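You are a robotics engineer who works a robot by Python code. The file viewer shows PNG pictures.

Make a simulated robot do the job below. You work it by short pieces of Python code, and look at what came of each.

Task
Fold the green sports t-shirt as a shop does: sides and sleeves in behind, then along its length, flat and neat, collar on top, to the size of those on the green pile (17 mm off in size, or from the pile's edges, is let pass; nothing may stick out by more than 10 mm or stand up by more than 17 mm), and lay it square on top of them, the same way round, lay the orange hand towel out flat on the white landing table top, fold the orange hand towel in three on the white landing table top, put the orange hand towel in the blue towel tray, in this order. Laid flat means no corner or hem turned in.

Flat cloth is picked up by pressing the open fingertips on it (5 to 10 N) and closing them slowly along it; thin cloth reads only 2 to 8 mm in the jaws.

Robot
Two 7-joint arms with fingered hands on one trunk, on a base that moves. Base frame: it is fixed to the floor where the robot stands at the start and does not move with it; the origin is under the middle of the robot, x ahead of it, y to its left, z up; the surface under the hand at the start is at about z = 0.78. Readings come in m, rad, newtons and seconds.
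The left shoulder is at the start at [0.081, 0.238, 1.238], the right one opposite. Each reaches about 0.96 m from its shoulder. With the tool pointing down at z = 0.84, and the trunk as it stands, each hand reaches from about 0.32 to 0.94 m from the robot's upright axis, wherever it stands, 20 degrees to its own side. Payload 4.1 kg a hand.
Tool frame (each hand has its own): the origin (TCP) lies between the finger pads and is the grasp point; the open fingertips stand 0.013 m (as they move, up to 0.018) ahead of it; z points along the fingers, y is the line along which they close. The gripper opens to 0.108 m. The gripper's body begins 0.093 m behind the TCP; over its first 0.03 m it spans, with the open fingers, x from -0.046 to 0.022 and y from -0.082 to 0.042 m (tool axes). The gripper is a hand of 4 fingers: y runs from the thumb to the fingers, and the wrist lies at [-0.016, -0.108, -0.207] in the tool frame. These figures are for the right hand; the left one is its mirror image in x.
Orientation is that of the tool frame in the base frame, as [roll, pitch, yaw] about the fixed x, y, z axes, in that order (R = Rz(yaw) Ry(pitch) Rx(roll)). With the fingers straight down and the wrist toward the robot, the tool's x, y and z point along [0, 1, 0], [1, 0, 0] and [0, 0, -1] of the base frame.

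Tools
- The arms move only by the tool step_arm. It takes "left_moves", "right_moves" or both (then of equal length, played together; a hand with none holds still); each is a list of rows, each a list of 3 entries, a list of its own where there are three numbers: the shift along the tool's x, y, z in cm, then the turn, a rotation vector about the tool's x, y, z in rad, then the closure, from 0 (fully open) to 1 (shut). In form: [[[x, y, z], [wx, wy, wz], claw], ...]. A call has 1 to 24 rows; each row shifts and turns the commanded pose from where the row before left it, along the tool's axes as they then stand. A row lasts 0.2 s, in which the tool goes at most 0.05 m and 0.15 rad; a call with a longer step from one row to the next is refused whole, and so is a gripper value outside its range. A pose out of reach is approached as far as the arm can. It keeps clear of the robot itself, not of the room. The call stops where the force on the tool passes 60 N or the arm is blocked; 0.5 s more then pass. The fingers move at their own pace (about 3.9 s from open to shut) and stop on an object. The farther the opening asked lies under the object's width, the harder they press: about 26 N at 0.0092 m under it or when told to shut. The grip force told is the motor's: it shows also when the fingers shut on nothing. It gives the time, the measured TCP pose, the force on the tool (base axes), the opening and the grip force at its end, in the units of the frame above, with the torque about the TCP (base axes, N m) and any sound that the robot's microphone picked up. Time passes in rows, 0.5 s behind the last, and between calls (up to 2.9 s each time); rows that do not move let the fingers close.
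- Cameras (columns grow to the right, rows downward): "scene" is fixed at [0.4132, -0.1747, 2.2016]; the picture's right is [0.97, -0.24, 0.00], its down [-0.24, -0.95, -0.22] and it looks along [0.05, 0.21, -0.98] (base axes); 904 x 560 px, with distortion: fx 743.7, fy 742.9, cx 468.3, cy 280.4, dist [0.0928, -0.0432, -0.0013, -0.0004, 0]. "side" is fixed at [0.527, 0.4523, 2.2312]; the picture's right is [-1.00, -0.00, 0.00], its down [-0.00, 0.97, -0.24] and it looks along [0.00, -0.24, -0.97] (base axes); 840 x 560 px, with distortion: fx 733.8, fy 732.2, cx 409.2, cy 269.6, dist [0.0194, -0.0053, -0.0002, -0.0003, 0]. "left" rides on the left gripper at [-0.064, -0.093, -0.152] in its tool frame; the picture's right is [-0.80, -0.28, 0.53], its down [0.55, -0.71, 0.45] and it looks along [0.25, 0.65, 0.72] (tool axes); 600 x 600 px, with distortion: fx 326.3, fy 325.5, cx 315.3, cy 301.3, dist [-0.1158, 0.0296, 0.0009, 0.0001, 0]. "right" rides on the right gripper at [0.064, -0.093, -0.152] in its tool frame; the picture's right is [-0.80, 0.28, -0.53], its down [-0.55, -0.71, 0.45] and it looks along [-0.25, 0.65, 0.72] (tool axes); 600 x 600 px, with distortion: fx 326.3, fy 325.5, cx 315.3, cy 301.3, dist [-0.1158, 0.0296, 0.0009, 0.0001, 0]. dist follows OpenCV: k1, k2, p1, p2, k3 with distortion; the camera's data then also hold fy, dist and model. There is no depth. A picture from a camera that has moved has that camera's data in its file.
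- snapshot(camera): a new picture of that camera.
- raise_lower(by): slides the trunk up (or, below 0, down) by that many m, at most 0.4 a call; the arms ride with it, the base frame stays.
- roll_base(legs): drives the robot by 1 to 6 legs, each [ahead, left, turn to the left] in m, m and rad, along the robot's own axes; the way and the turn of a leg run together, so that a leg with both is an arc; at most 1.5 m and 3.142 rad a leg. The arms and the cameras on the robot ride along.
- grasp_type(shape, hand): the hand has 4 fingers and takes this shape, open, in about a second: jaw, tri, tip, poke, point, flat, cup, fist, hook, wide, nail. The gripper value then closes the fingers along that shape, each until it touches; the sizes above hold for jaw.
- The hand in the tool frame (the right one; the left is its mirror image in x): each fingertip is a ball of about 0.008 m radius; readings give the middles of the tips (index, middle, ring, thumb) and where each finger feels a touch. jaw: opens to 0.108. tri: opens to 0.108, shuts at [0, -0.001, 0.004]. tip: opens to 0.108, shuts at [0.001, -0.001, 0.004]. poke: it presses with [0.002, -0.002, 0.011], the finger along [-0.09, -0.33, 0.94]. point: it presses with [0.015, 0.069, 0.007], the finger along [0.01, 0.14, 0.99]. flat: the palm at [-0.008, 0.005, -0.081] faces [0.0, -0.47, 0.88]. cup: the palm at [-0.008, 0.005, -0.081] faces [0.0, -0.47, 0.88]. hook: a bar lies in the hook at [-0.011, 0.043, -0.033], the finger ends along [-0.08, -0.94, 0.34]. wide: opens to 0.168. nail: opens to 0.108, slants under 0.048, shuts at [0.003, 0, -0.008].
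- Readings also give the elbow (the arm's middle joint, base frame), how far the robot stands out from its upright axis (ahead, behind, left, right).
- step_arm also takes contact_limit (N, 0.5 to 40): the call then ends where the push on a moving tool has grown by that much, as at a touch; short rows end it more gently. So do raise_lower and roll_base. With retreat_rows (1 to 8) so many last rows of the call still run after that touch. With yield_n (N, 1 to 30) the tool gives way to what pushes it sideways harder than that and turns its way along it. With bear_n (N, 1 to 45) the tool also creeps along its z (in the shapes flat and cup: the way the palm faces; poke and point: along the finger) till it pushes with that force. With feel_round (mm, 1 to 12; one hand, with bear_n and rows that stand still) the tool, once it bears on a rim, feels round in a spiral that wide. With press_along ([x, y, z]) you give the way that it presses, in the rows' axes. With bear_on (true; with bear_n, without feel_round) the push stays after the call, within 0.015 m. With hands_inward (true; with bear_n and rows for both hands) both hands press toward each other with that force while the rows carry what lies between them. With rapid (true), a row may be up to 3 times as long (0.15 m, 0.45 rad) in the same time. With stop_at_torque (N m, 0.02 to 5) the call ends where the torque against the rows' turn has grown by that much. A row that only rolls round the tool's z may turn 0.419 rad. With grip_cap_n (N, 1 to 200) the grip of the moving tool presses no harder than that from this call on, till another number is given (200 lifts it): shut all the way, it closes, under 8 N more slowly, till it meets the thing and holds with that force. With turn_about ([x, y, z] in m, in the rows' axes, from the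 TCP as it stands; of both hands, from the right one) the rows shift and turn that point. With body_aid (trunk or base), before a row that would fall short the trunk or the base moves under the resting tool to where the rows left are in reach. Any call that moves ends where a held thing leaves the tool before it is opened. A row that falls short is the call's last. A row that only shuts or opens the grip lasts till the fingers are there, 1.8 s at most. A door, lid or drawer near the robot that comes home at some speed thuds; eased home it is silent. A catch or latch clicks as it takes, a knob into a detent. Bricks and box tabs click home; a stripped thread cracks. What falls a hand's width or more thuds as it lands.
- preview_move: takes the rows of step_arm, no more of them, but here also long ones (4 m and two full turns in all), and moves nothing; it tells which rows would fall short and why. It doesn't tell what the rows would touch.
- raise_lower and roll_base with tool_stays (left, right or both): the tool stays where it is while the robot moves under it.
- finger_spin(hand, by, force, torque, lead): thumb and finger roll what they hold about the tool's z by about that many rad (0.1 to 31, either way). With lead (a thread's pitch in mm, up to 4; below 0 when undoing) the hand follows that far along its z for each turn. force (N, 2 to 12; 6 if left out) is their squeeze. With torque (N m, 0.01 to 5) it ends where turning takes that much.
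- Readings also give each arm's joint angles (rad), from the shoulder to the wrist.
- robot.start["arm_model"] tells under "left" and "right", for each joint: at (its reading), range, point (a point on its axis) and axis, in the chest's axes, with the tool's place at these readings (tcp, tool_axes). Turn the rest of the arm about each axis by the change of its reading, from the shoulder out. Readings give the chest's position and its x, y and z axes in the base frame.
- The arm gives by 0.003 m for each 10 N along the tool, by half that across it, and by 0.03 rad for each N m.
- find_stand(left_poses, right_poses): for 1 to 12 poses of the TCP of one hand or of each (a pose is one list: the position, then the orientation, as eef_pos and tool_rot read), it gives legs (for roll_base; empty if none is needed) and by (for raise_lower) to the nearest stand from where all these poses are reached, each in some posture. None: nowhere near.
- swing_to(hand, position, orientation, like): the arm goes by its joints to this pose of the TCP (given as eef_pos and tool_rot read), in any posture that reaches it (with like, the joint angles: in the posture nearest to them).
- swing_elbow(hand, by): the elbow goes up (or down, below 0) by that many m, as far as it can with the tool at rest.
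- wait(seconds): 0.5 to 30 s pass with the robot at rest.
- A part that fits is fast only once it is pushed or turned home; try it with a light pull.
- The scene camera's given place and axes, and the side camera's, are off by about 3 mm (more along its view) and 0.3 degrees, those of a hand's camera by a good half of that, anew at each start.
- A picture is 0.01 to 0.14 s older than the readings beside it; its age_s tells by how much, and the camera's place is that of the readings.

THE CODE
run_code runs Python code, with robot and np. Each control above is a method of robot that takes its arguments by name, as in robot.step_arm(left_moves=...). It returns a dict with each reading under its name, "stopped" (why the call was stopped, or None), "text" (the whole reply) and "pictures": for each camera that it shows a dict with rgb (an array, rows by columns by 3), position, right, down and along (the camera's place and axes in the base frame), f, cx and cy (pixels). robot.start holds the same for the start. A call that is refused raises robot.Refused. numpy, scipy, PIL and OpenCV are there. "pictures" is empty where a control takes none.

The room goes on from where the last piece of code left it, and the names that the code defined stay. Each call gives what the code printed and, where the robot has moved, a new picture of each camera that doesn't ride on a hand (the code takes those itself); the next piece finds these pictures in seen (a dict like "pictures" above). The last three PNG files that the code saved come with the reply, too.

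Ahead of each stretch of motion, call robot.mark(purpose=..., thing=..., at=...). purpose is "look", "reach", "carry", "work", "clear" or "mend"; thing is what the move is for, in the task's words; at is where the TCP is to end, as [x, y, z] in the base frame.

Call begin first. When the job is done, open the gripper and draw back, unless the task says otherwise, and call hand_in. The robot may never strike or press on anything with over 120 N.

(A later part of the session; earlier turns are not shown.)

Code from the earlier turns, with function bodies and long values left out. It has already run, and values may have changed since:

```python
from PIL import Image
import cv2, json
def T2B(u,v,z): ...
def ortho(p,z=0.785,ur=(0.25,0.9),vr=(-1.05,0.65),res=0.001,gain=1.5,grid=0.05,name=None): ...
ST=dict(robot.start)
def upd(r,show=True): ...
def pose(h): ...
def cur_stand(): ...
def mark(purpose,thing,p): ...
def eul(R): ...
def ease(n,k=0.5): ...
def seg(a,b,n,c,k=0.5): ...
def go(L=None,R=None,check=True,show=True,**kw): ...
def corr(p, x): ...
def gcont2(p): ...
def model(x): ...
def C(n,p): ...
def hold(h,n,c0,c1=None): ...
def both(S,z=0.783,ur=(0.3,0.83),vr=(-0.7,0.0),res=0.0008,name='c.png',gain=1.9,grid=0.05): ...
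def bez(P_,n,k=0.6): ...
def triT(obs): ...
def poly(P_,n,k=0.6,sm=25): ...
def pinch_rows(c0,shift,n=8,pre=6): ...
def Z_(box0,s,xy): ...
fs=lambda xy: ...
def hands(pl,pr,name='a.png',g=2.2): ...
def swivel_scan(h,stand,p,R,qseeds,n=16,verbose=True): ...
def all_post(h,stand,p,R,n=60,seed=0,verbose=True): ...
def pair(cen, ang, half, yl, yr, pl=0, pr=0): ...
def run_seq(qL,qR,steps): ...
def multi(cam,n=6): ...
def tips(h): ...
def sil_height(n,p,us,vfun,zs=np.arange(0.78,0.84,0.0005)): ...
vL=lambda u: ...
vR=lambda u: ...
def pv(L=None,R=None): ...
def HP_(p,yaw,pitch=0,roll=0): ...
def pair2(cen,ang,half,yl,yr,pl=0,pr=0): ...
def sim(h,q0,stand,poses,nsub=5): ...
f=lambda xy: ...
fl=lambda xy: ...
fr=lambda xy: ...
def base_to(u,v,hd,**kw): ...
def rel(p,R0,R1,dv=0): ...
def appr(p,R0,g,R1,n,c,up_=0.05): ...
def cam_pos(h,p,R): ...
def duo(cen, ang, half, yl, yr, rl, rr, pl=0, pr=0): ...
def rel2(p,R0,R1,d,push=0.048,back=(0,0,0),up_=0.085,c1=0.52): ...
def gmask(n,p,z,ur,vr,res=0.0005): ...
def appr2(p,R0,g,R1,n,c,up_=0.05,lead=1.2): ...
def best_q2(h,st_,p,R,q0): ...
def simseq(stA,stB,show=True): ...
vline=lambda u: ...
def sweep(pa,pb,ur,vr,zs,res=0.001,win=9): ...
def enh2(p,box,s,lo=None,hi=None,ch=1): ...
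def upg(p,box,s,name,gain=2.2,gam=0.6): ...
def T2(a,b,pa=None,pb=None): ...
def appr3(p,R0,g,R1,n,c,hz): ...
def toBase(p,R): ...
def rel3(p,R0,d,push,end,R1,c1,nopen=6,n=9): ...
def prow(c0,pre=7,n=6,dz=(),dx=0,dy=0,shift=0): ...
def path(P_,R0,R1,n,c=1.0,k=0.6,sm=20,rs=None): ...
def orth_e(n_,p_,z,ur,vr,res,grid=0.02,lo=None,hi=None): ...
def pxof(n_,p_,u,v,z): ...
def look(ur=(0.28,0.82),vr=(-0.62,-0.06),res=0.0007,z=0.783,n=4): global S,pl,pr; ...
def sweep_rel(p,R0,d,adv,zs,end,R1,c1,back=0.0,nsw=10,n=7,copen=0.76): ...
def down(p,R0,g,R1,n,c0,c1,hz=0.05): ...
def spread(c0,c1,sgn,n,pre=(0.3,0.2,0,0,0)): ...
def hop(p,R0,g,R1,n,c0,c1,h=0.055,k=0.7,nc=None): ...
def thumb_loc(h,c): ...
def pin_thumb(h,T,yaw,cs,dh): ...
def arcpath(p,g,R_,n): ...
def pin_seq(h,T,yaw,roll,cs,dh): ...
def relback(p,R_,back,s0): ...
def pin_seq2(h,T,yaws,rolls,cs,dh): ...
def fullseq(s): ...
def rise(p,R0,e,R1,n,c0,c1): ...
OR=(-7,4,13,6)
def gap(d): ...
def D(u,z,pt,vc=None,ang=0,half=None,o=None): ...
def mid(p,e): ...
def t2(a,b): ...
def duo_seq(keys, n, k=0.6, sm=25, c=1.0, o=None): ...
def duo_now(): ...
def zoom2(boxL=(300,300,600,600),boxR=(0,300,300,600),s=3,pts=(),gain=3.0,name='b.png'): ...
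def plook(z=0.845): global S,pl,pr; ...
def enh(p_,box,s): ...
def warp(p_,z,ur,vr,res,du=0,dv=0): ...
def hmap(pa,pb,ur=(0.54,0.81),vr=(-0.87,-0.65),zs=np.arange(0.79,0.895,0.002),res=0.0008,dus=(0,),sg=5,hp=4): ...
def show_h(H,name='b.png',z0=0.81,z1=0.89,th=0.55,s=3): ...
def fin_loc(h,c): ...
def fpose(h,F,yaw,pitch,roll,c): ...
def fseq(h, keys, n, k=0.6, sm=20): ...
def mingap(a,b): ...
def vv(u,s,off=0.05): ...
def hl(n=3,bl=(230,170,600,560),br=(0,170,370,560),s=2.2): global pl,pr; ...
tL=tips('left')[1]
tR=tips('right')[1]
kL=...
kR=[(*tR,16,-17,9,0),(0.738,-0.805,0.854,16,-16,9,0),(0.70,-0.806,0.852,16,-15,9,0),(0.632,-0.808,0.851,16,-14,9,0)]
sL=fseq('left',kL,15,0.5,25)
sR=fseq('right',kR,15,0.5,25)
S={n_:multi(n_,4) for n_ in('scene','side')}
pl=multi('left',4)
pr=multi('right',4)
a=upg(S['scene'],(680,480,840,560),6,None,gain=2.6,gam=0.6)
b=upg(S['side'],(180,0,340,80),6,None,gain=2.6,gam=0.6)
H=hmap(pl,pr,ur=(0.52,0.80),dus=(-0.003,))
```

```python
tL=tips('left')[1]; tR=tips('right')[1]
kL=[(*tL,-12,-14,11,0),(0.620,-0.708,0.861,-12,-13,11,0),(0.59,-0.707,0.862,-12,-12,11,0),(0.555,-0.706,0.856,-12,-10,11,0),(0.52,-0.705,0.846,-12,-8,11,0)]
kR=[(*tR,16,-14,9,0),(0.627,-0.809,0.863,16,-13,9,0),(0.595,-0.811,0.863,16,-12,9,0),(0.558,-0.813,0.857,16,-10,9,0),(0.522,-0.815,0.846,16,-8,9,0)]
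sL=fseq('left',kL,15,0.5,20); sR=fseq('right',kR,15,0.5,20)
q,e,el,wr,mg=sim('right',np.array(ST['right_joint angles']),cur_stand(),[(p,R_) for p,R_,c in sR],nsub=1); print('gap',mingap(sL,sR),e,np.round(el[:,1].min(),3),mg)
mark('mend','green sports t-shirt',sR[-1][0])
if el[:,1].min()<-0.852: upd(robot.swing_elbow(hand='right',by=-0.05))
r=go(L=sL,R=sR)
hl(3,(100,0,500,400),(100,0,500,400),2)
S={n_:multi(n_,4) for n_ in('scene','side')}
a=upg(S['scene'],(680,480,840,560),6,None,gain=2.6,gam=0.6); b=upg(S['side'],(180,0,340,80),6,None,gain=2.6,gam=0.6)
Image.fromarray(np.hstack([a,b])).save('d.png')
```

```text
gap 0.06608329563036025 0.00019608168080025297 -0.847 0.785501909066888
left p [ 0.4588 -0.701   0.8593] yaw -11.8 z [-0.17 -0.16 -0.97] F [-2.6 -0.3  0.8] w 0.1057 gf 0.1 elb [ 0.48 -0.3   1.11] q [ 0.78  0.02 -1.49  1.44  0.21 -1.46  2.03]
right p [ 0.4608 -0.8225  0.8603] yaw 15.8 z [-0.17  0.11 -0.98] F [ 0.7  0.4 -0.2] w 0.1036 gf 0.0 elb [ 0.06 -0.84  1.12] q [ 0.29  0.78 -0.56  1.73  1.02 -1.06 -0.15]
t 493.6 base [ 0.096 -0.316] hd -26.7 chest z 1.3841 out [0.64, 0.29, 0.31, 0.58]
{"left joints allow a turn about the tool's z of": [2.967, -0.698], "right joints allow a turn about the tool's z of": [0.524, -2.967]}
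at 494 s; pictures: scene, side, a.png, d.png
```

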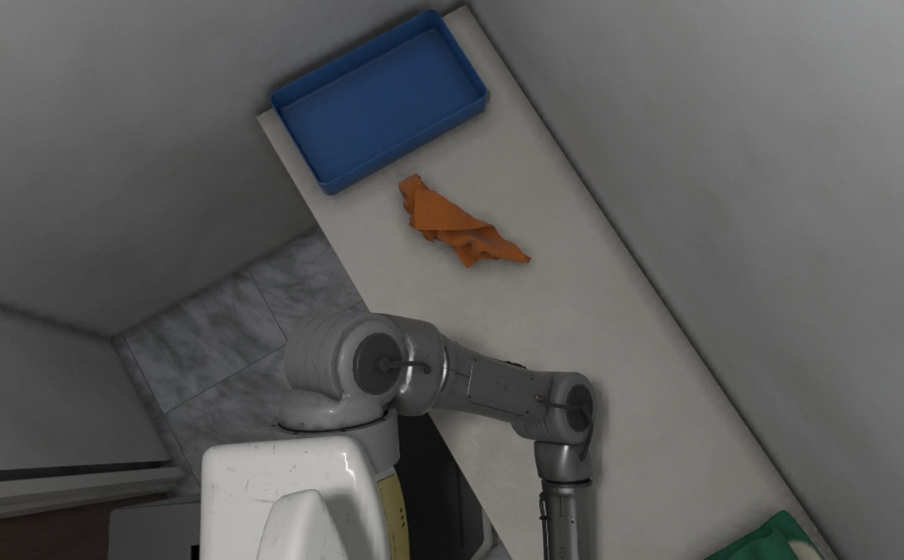

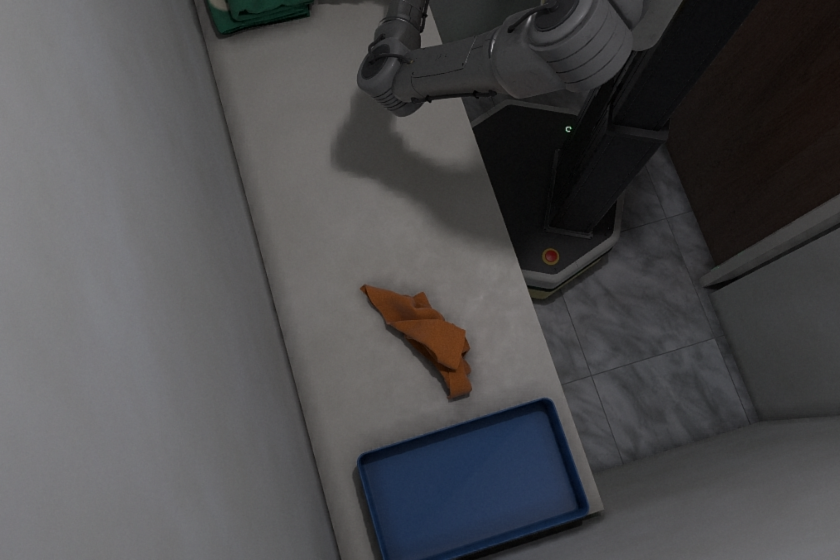

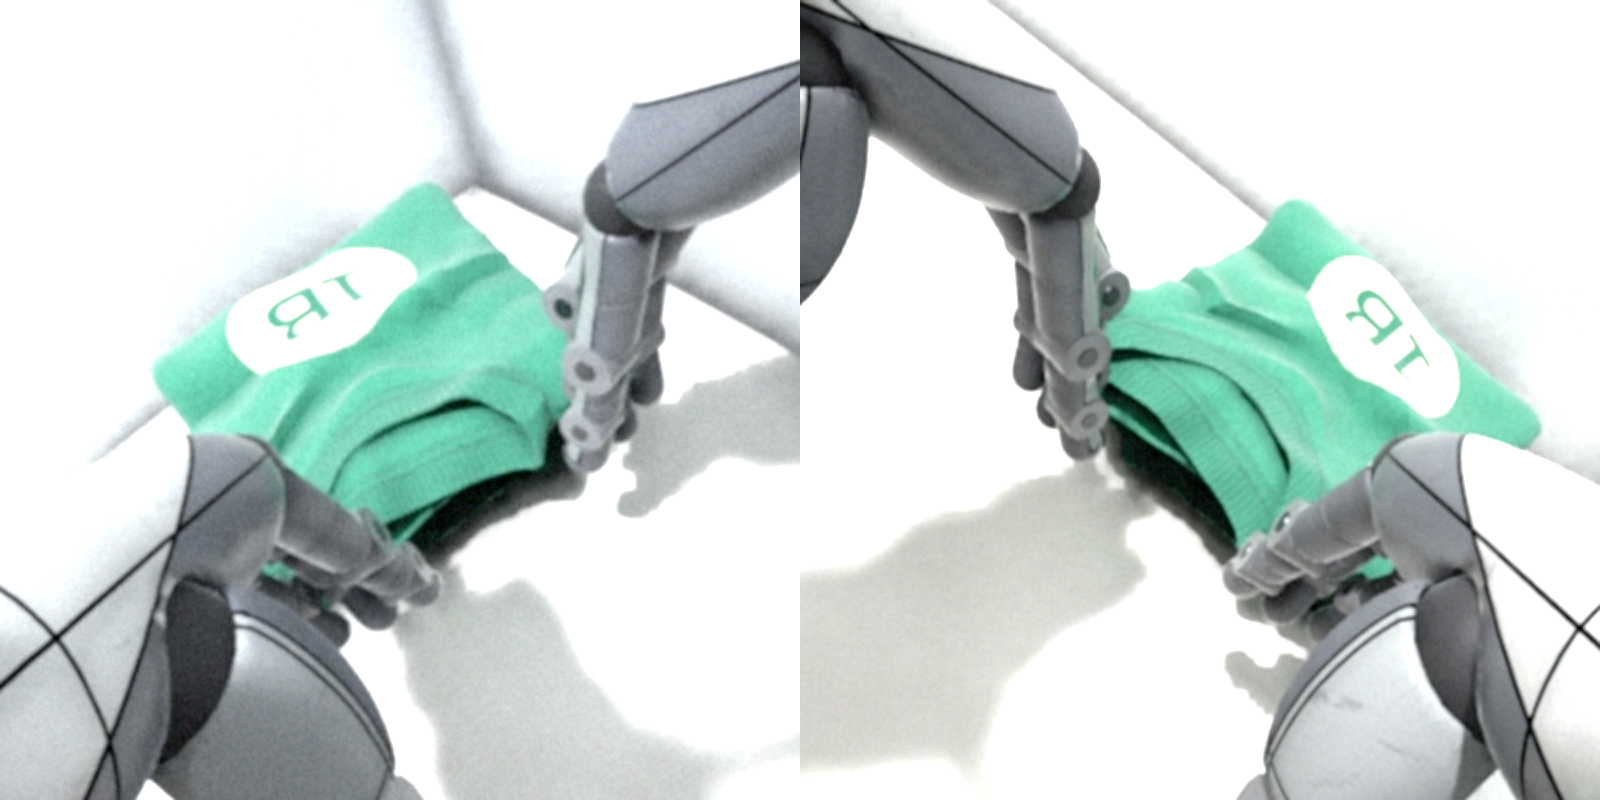

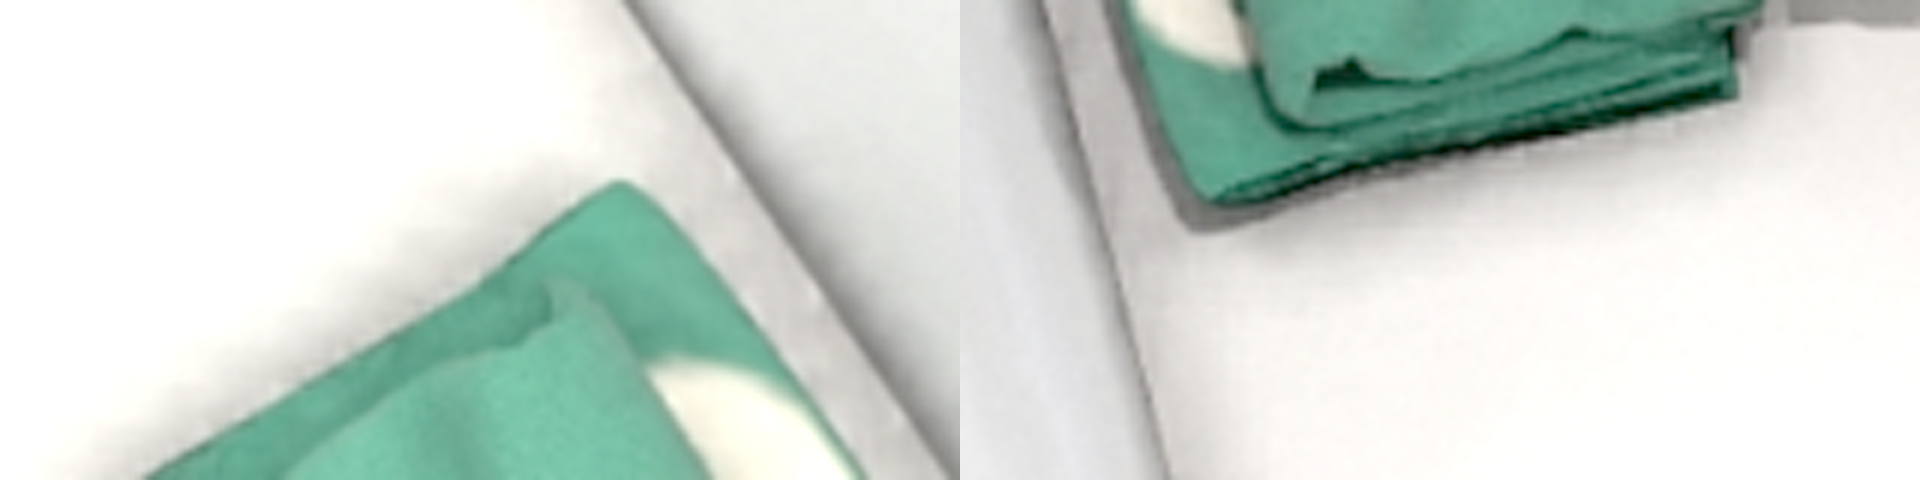

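```python
pL,RL=pose('left'); pR,RR=pose('right')
eL,eR=duo((0.665,vline(0.665),0.935),2,0.062,-9,8,13,7,-6,-6)
def up_path(p,e): return [p,p+[-0.006,0,0.045],np.r_[p[0]+0.05,e[1],0.935],e]
n=14; cs=np.linspace(0.02,0.4,n)
sL=path(up_path(pL,eL[0]),RL,eL[1],n,cs,0.7,40); sR=path(up_path(pR,eR[0]),RR,eR[1],n,cs,0.7,40)
q,e,el,wr,mg=sim('right',np.array(ST['right_joint angles']),cur_stand(),[(p,R_) for p,R_,c in sR],nsub=1); print('gap',mingap(sL,sR),e,np.round(el[:,1].min(),3),mg)
mark('mend','green sports t-shirt',eR[0])
assert el[:,1].min()>-0.865
r=go(L=sL,R=sR)
hl(4,(230,200,600,600),(0,200,370,600))
S={n_:multi(n_,4) for n_ in('scene','side')}
Image.fromarray(np.hstack([orth_e(n_,p_,0.838,(0.49,0.82),(-0.87,-0.63),0.0005,grid=0.02) for n_,p_ in(('scene',S['scene']),('side',S['side']),('left',pl),('right',pr))])).save('c.png')
H=hmap(pl,pr,ur=(0.50,0.80),dus=(-0.004,-0.003,-0.002,-0.001)); show_h(H)
```

```text
gap 0.07413290085344154 0.00018122692644916209 -0.86 0.6743182107044194
left p [ 0.6628 -0.6968  0.9354] yaw -7.4 z [-0.13 -0.21 -0.97] F [-3.3 -2.1  1.5] w 0.0644 gf 0.0 elb [ 0.56 -0.28  1.17] q [ 0.95  0.21 -1.27  1.36  0.39 -1.31  1.83]
right p [ 0.6673 -0.82    0.9341] yaw 10.3 z [-0.13  0.11 -0.99] F [ 0.  -0.5 -1.1] w 0.0661 gf 0.1 elb [ 0.25 -0.81  1.16] q [ 0.74  0.53 -0.63  1.27  1.01 -1.1  -0.08]
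t 496.8 base [ 0.096 -0.316] hd -26.7 chest z 1.3847 out [0.82, 0.29, 0.32, 0.47]
{"left joints allow a turn about the tool's z of": [2.094, -1.047], "right joints allow a turn about the tool's z of": [0.349, -0.698]}
du -0.0040 score 0.373
du -0.0030 score 0.368
du -0.0020 score 0.335
du -0.0010 score 0.291
at 497 s; pictures: scene, side, a.png, c.png, b.png
```

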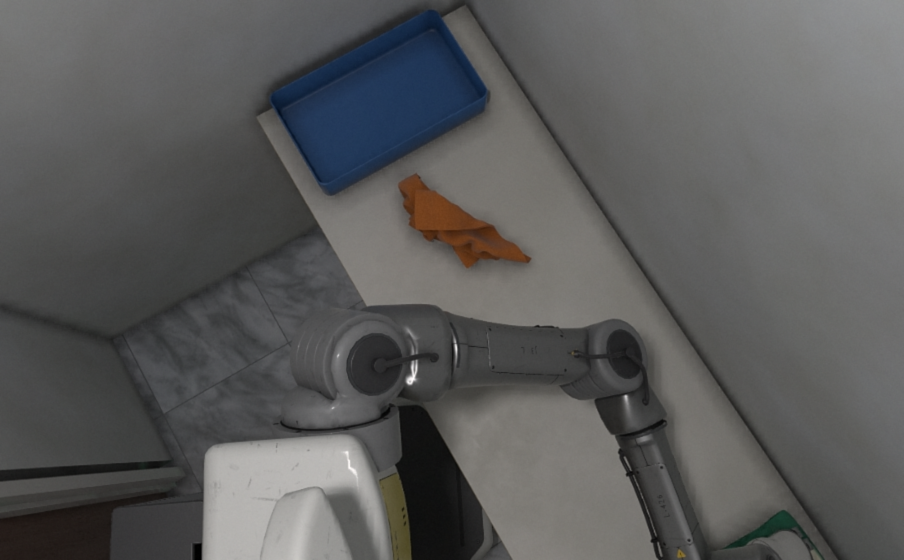

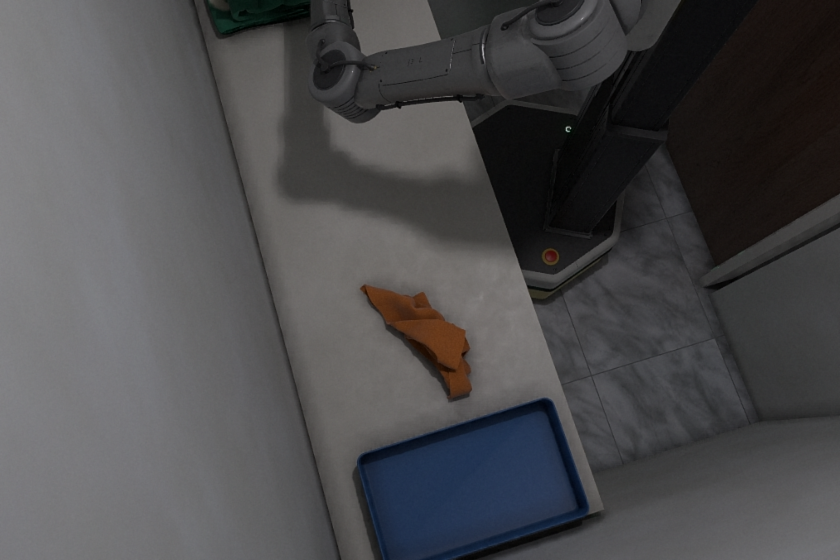

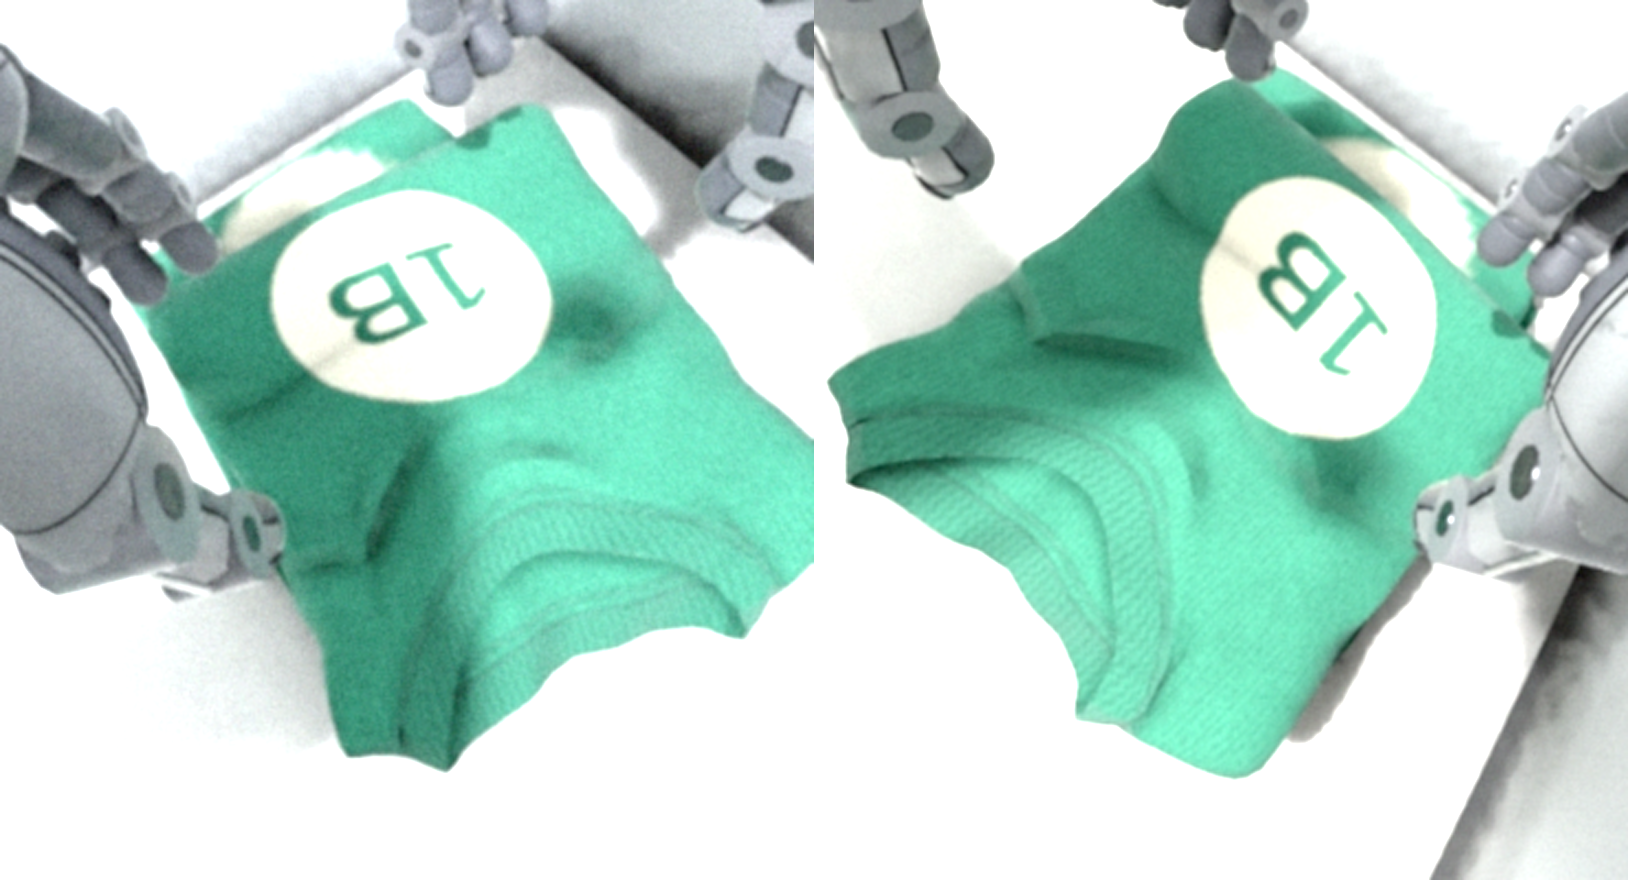

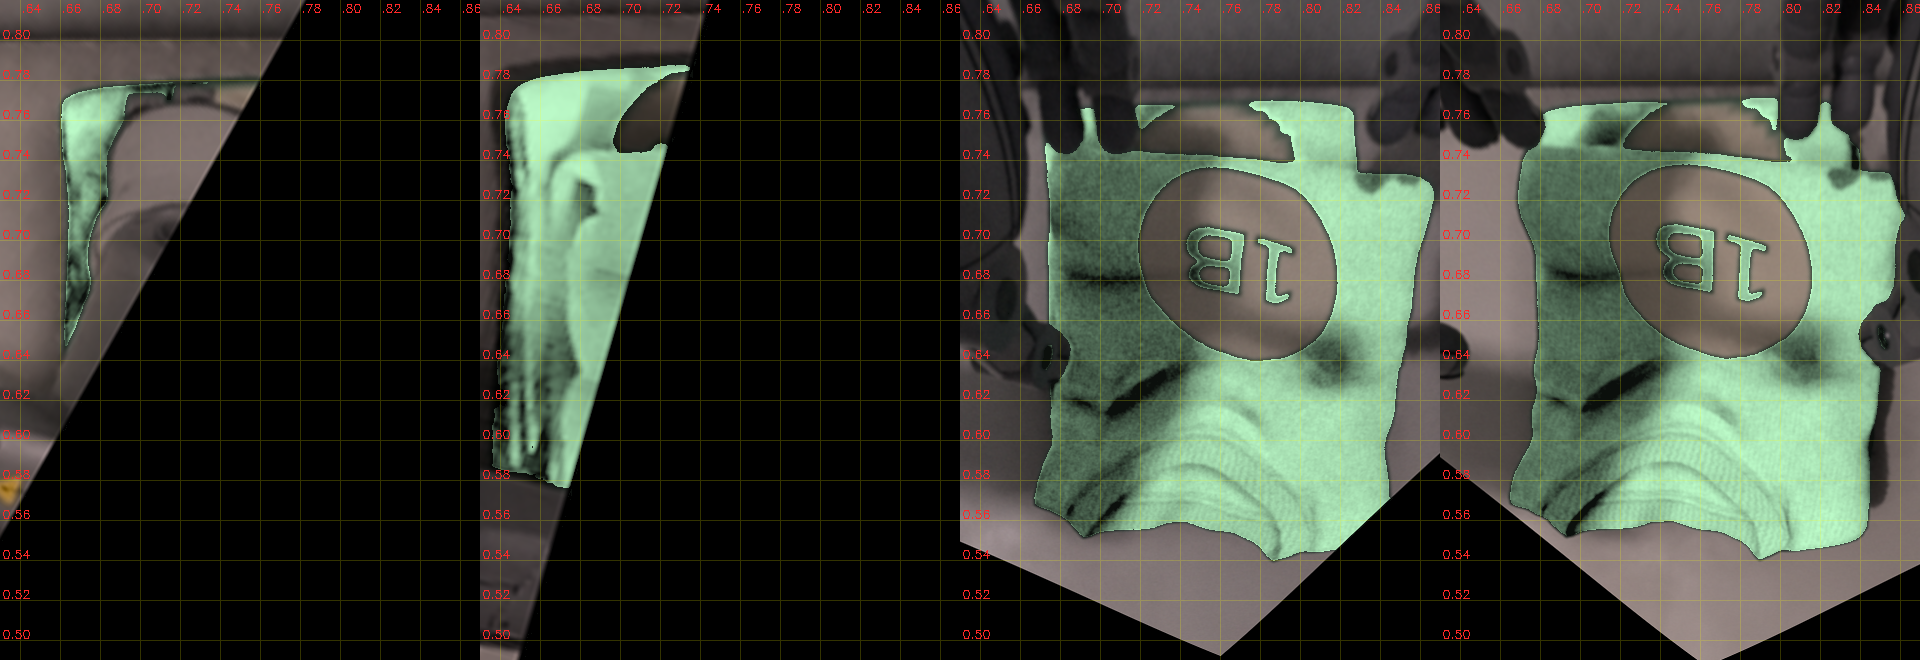

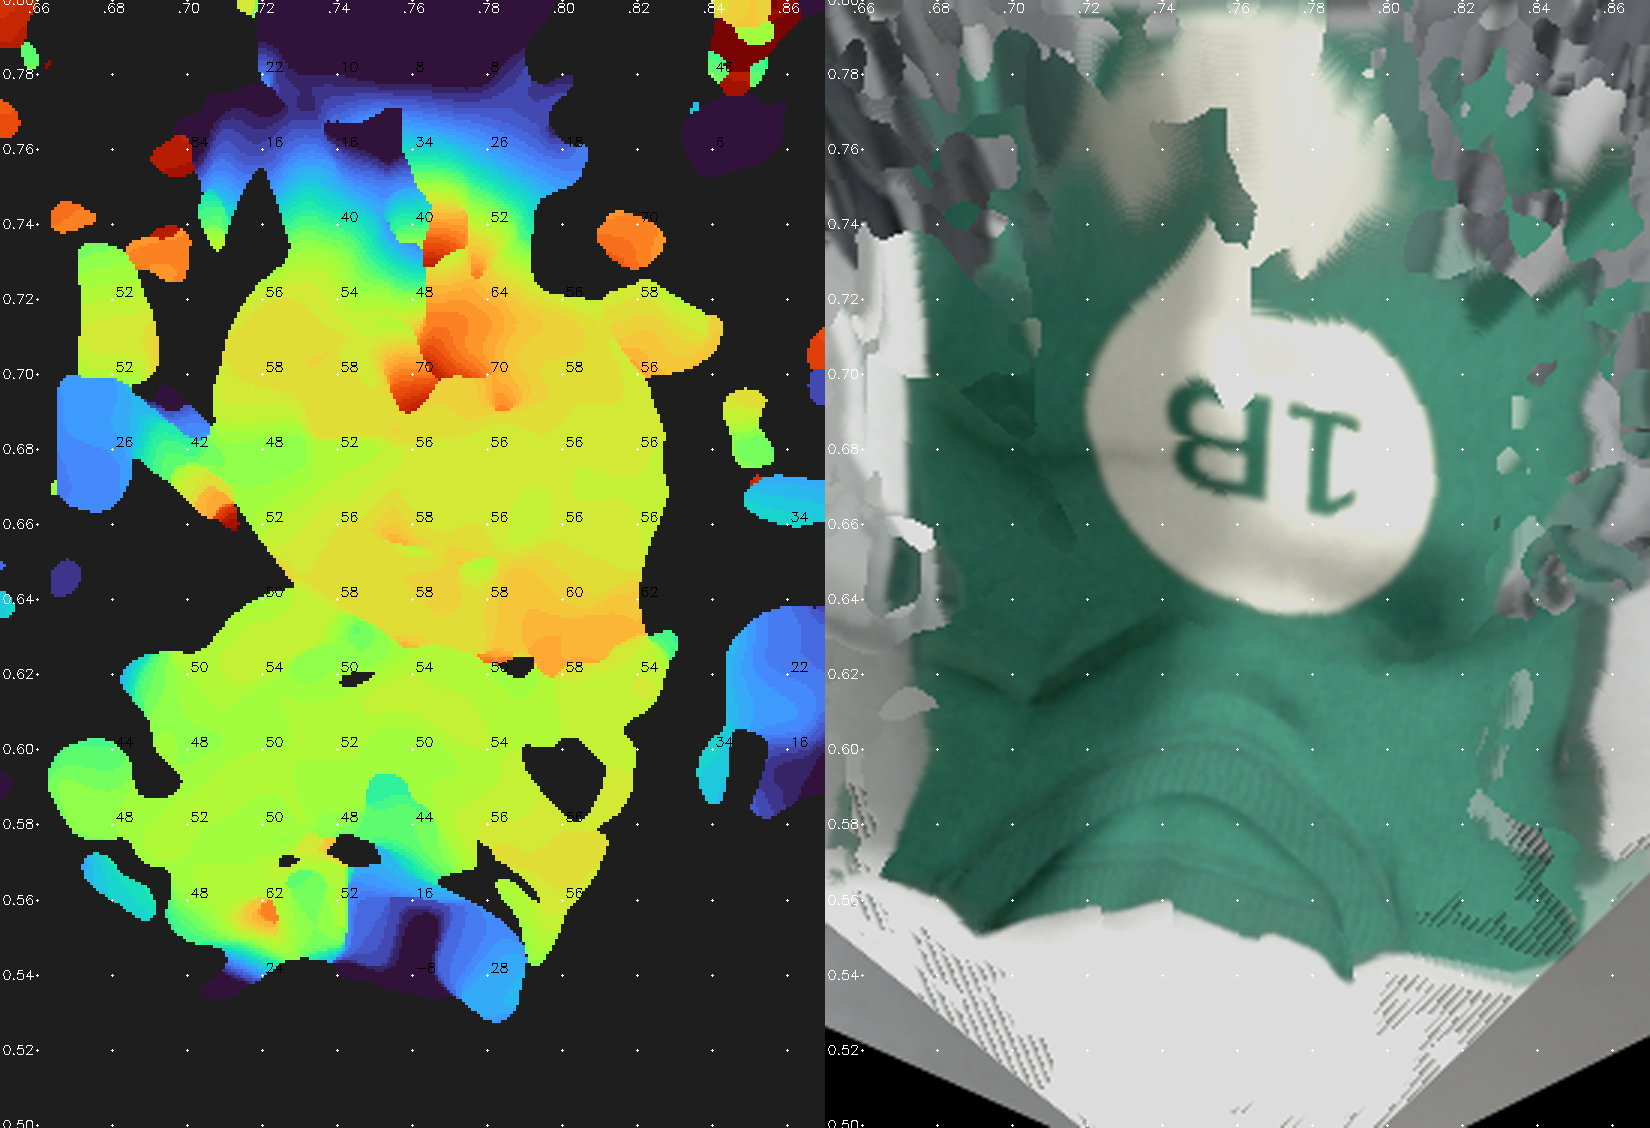

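```python
P0=robot.start['pictures']; print(P0.keys())
both(P0,z=0.785,ur=(0.25,0.85),vr=(-0.75,0.0),res=0.0008,name='c.png',grid=0.05)
import os,glob
print([(f,os.path.getsize(f)) for f in glob.glob('*.png')])
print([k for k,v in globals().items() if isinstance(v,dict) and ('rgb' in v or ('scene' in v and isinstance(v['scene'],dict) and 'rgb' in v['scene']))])
```

```text
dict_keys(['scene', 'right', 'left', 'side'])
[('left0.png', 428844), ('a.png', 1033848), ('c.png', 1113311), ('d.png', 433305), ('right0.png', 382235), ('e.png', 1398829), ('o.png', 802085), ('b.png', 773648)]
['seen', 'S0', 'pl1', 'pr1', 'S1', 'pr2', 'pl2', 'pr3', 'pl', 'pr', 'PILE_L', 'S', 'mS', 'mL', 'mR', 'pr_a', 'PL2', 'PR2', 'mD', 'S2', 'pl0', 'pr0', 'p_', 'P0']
at 497 s; pictures: c.png
```

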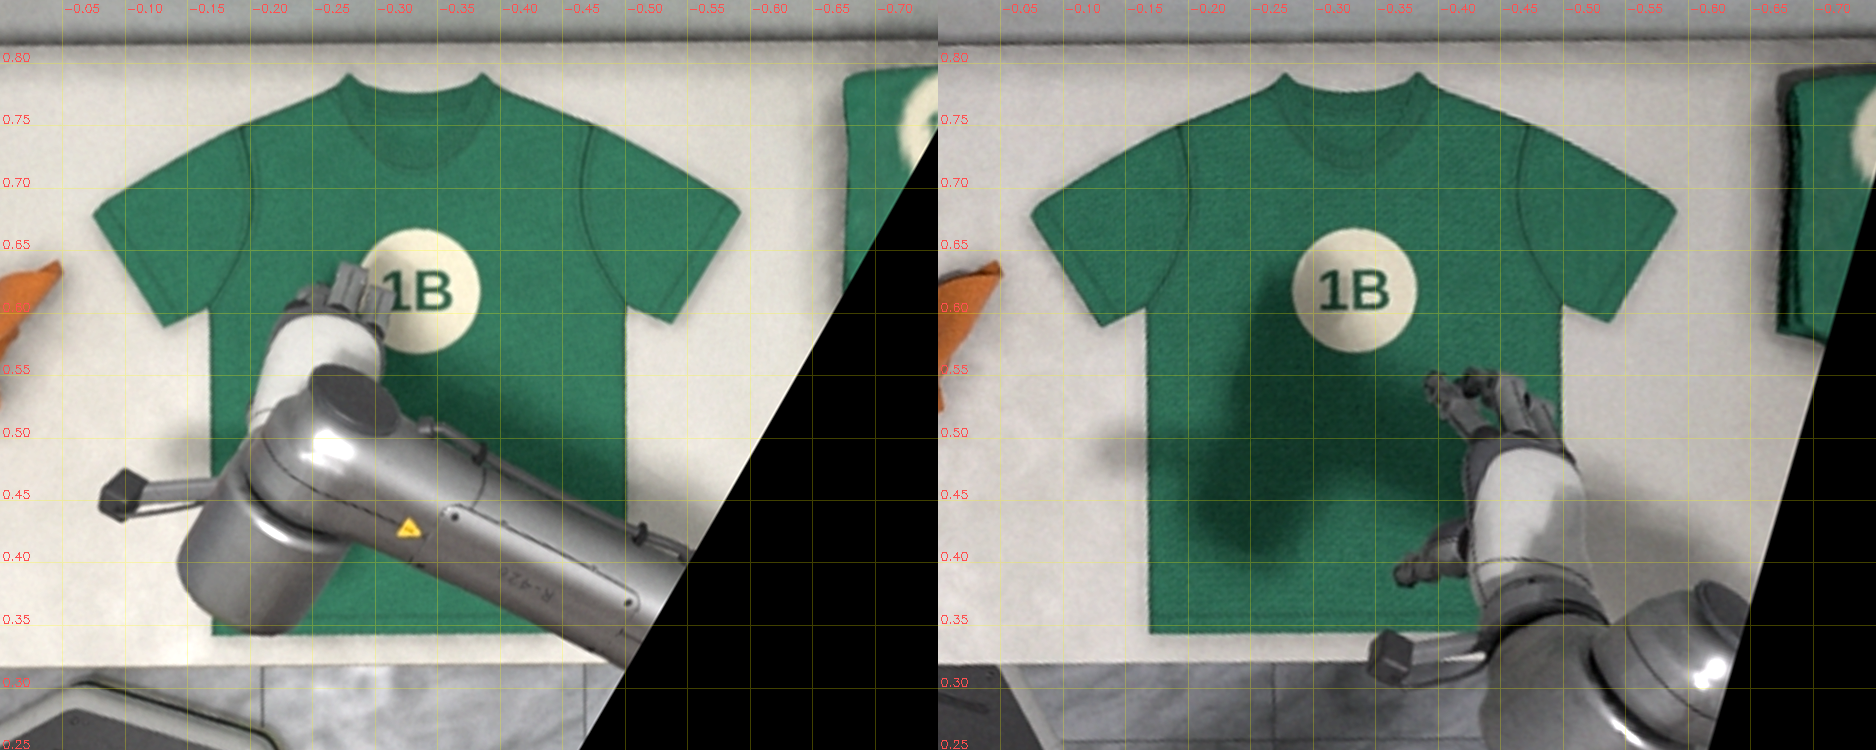

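```python
pl=multi('left',6); pr=multi('right',6)
T=np.vstack([tips('left'),tips('right')]); ims=[]
for n_,p_,box in (('left',pl,(230,130,600,500)),('right',pr,(0,130,370,500))):
    s=2.6; im=upg(p_,box,s,None,gain=2.0,gam=0.8).copy()
    for i,q in enumerate(T):
        x,y=(pxof(n_,p_,*q)-box[:2]+0.5)*s; d=np.linalg.norm(T2B(*q)-p_['position']); 
        cv2.circle(im,(int(x),int(y)),int(0.008/d*p_['f']*s),(255,0,0),1); cv2.circle(im,(int(x),int(y)),1,(255,0,0),-1)
    ims.append(im)
Image.fromarray(np.hstack(ims)).save('a.png')
Image.fromarray(np.hstack([ortho(p_,z=0.7805,ur=(0.42,0.84),vr=(-0.96,-0.58),res=0.0005,gain=1.6,grid=0.02) for p_ in (pl,pr)])).save('c.png')
```

```text
at 497 s; pictures: a.png, c.png
```

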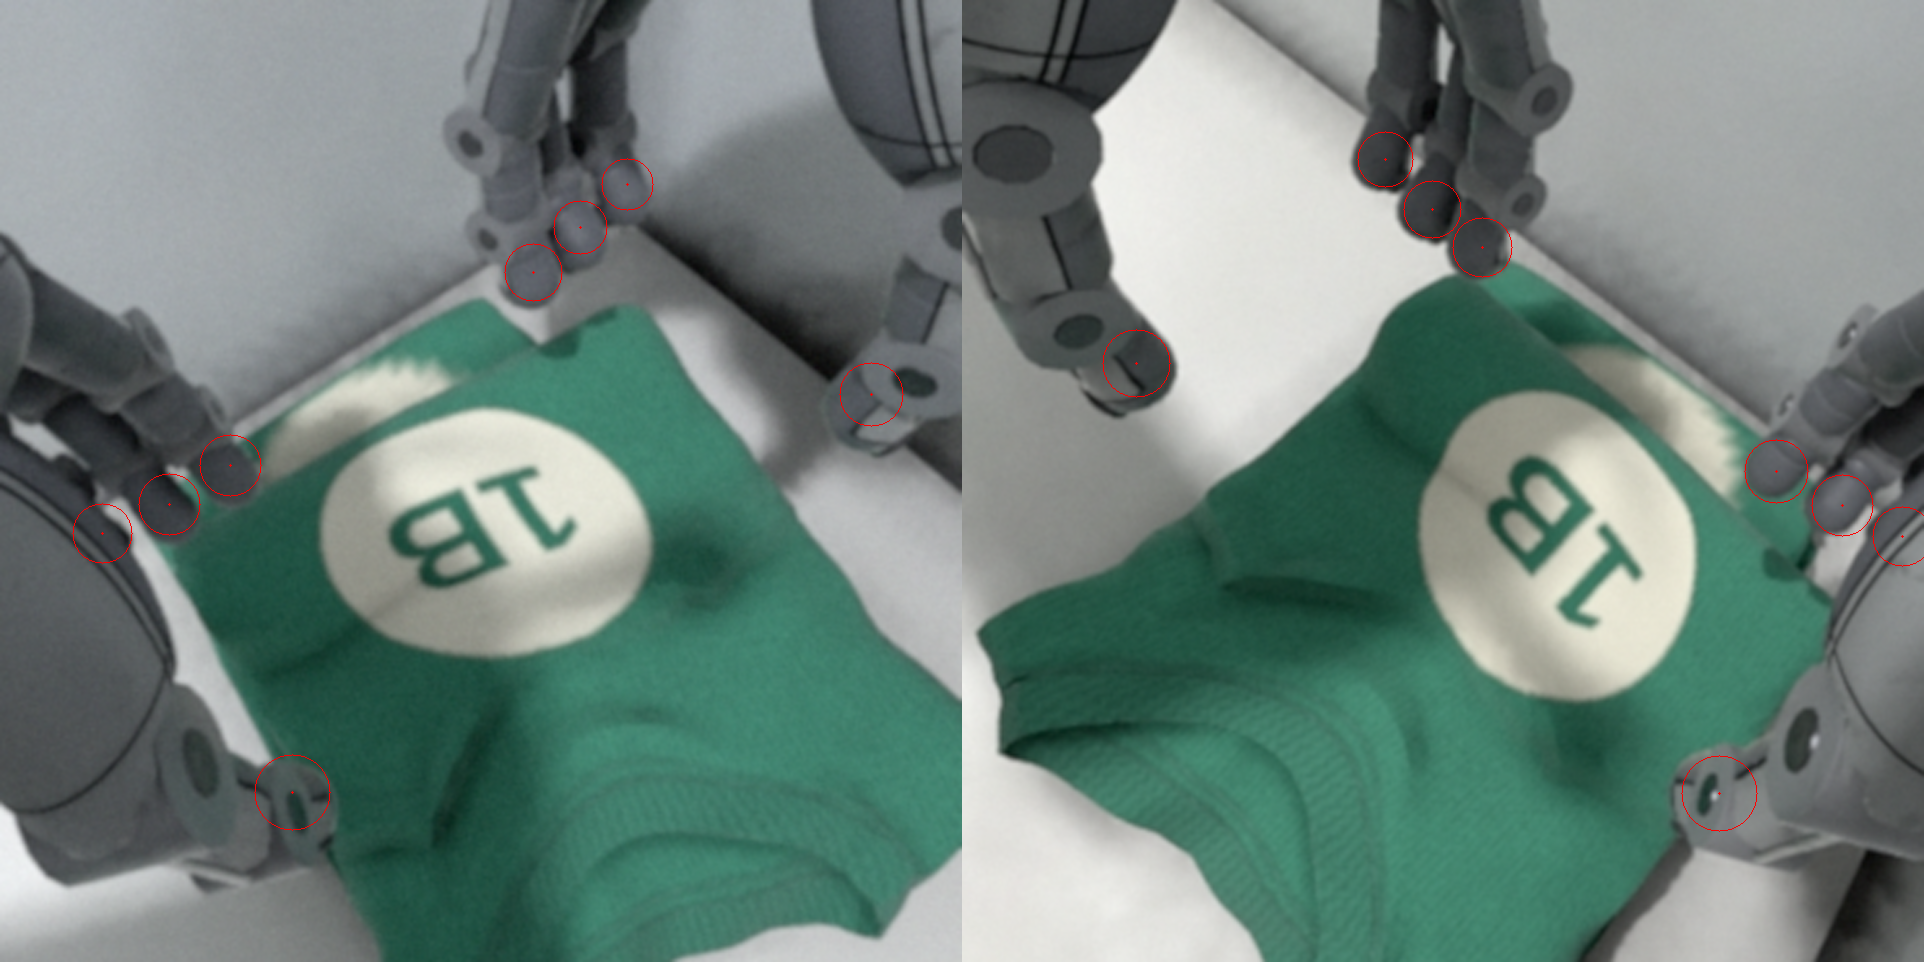

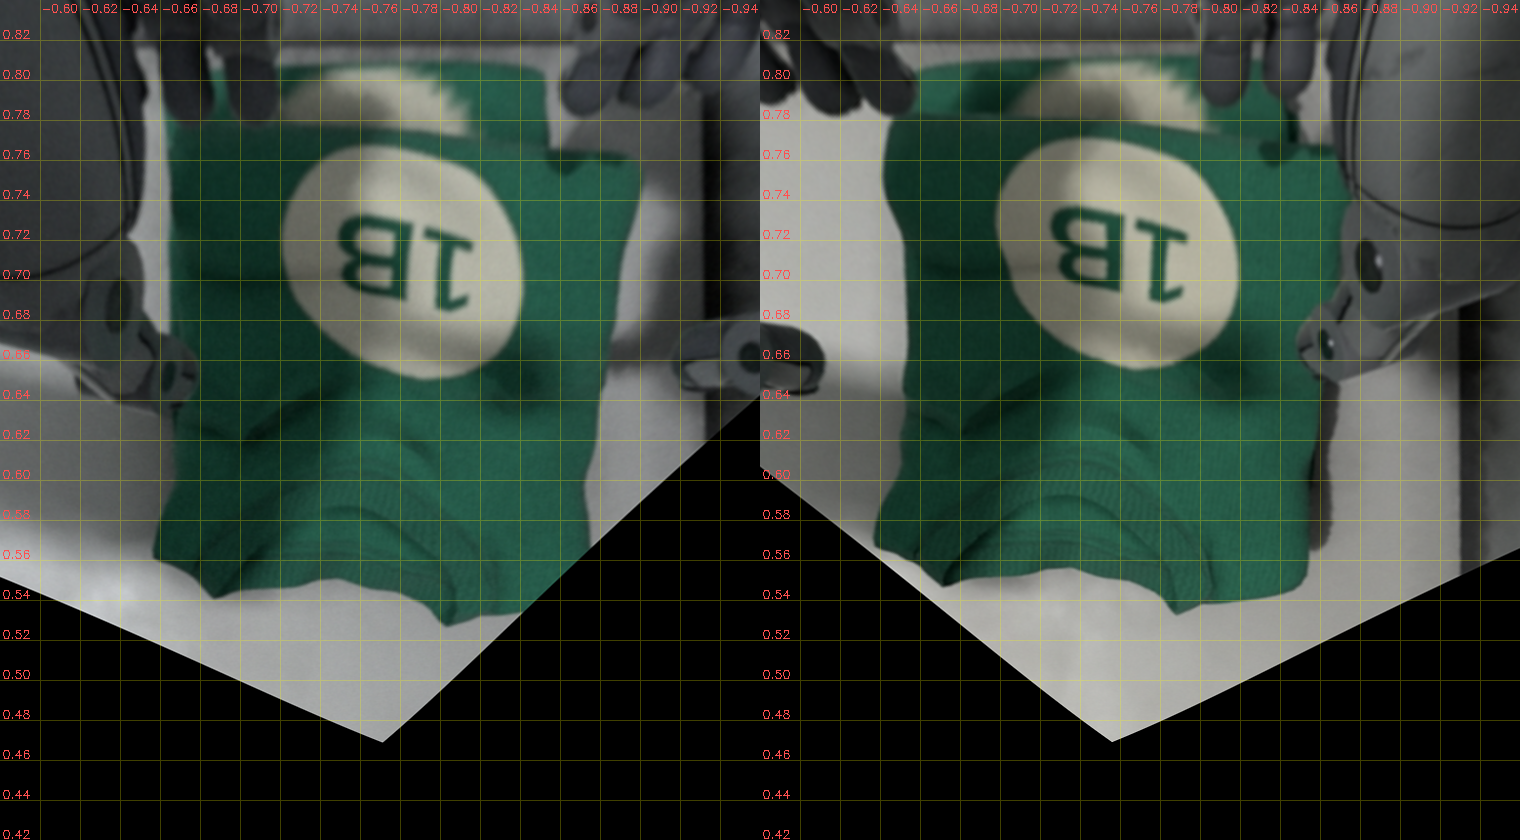

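```python
pL,RL=pose('left'); pR,RR=pose('right')
gL,gR=duo((0.699,-0.7645,0.8455),-5.5,0.054,*OR,6,6); cD=0.88
print(gap((gL,gR)),np.round(gL[0],4),np.round(gR[0],4))
n=13
def dn(p,g): return [p,np.r_[g[:2]*0.8+p[:2]*0.2,0.915],g+[0,0,0.035],g]
cs=np.minimum(cD,0.4+0.053*np.arange(1,n+1))
sL=path(dn(pL,gL[0]),RL,gL[1],n,cs,0.7,40,rs=np.minimum(1,ease(n,0.6)*1.3)); sR=path(dn(pR,gR[0]),RR,gR[1],n,cs,0.7,40,rs=np.minimum(1,ease(n,0.6)*1.3))
print('gap',mingap(sL,sR))
mark('mend','green sports t-shirt',gR[0])
r=go(L=sL,R=sR)
print(np.round(tips('left'),4)); print(np.round(tips('right'),4))
hl(3,(230,200,600,600),(0,200,370,600))
```

```text
0.05354234543091143 [ 0.7042 -0.7107  0.8455] [ 0.6938 -0.8183  0.8455]
gap 0.05354234543091166
left p [ 0.7049 -0.7108  0.8467] yaw -12.3 z [ 0.05 -0.25 -0.97] F [-2.5  0.   1.3] w 0.0088 gf 0.9 elb [ 0.53 -0.3   1.14] q [ 0.9   0.09 -1.43  0.94  0.1  -0.94  1.92]
right p [ 0.6942 -0.8183  0.8462] yaw -1.5 z [ 0.11  0.1  -0.99] F [ 0.2 -0.9 -0.1] w 0.008 gf 1.9 elb [ 0.23 -0.77  1.11] q [ 0.62  0.39 -0.61  1.1   0.76 -0.7   0.01]
t 499.9 base [ 0.096 -0.316] hd -26.7 chest z 1.3843 out [0.81, 0.29, 0.31, 0.43]
{"left joints allow a turn about the tool's z of": [1.571, -0.698], "right joints allow a turn about the tool's z of": [0.175, -0.524]}
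[[ 0.7132 -0.7208  0.8452]
 [ 0.7194 -0.7053  0.841 ]
 [ 0.7177 -0.6861  0.8408]
 [ 0.6939 -0.7103  0.8428]]
[[ 0.7011 -0.8106  0.8439]
 [ 0.7031 -0.8288  0.8427]
 [ 0.6999 -0.8457  0.844 ]
 [ 0.6858 -0.817   0.8429]]
at 500 s; pictures: scene, side, a.png
```

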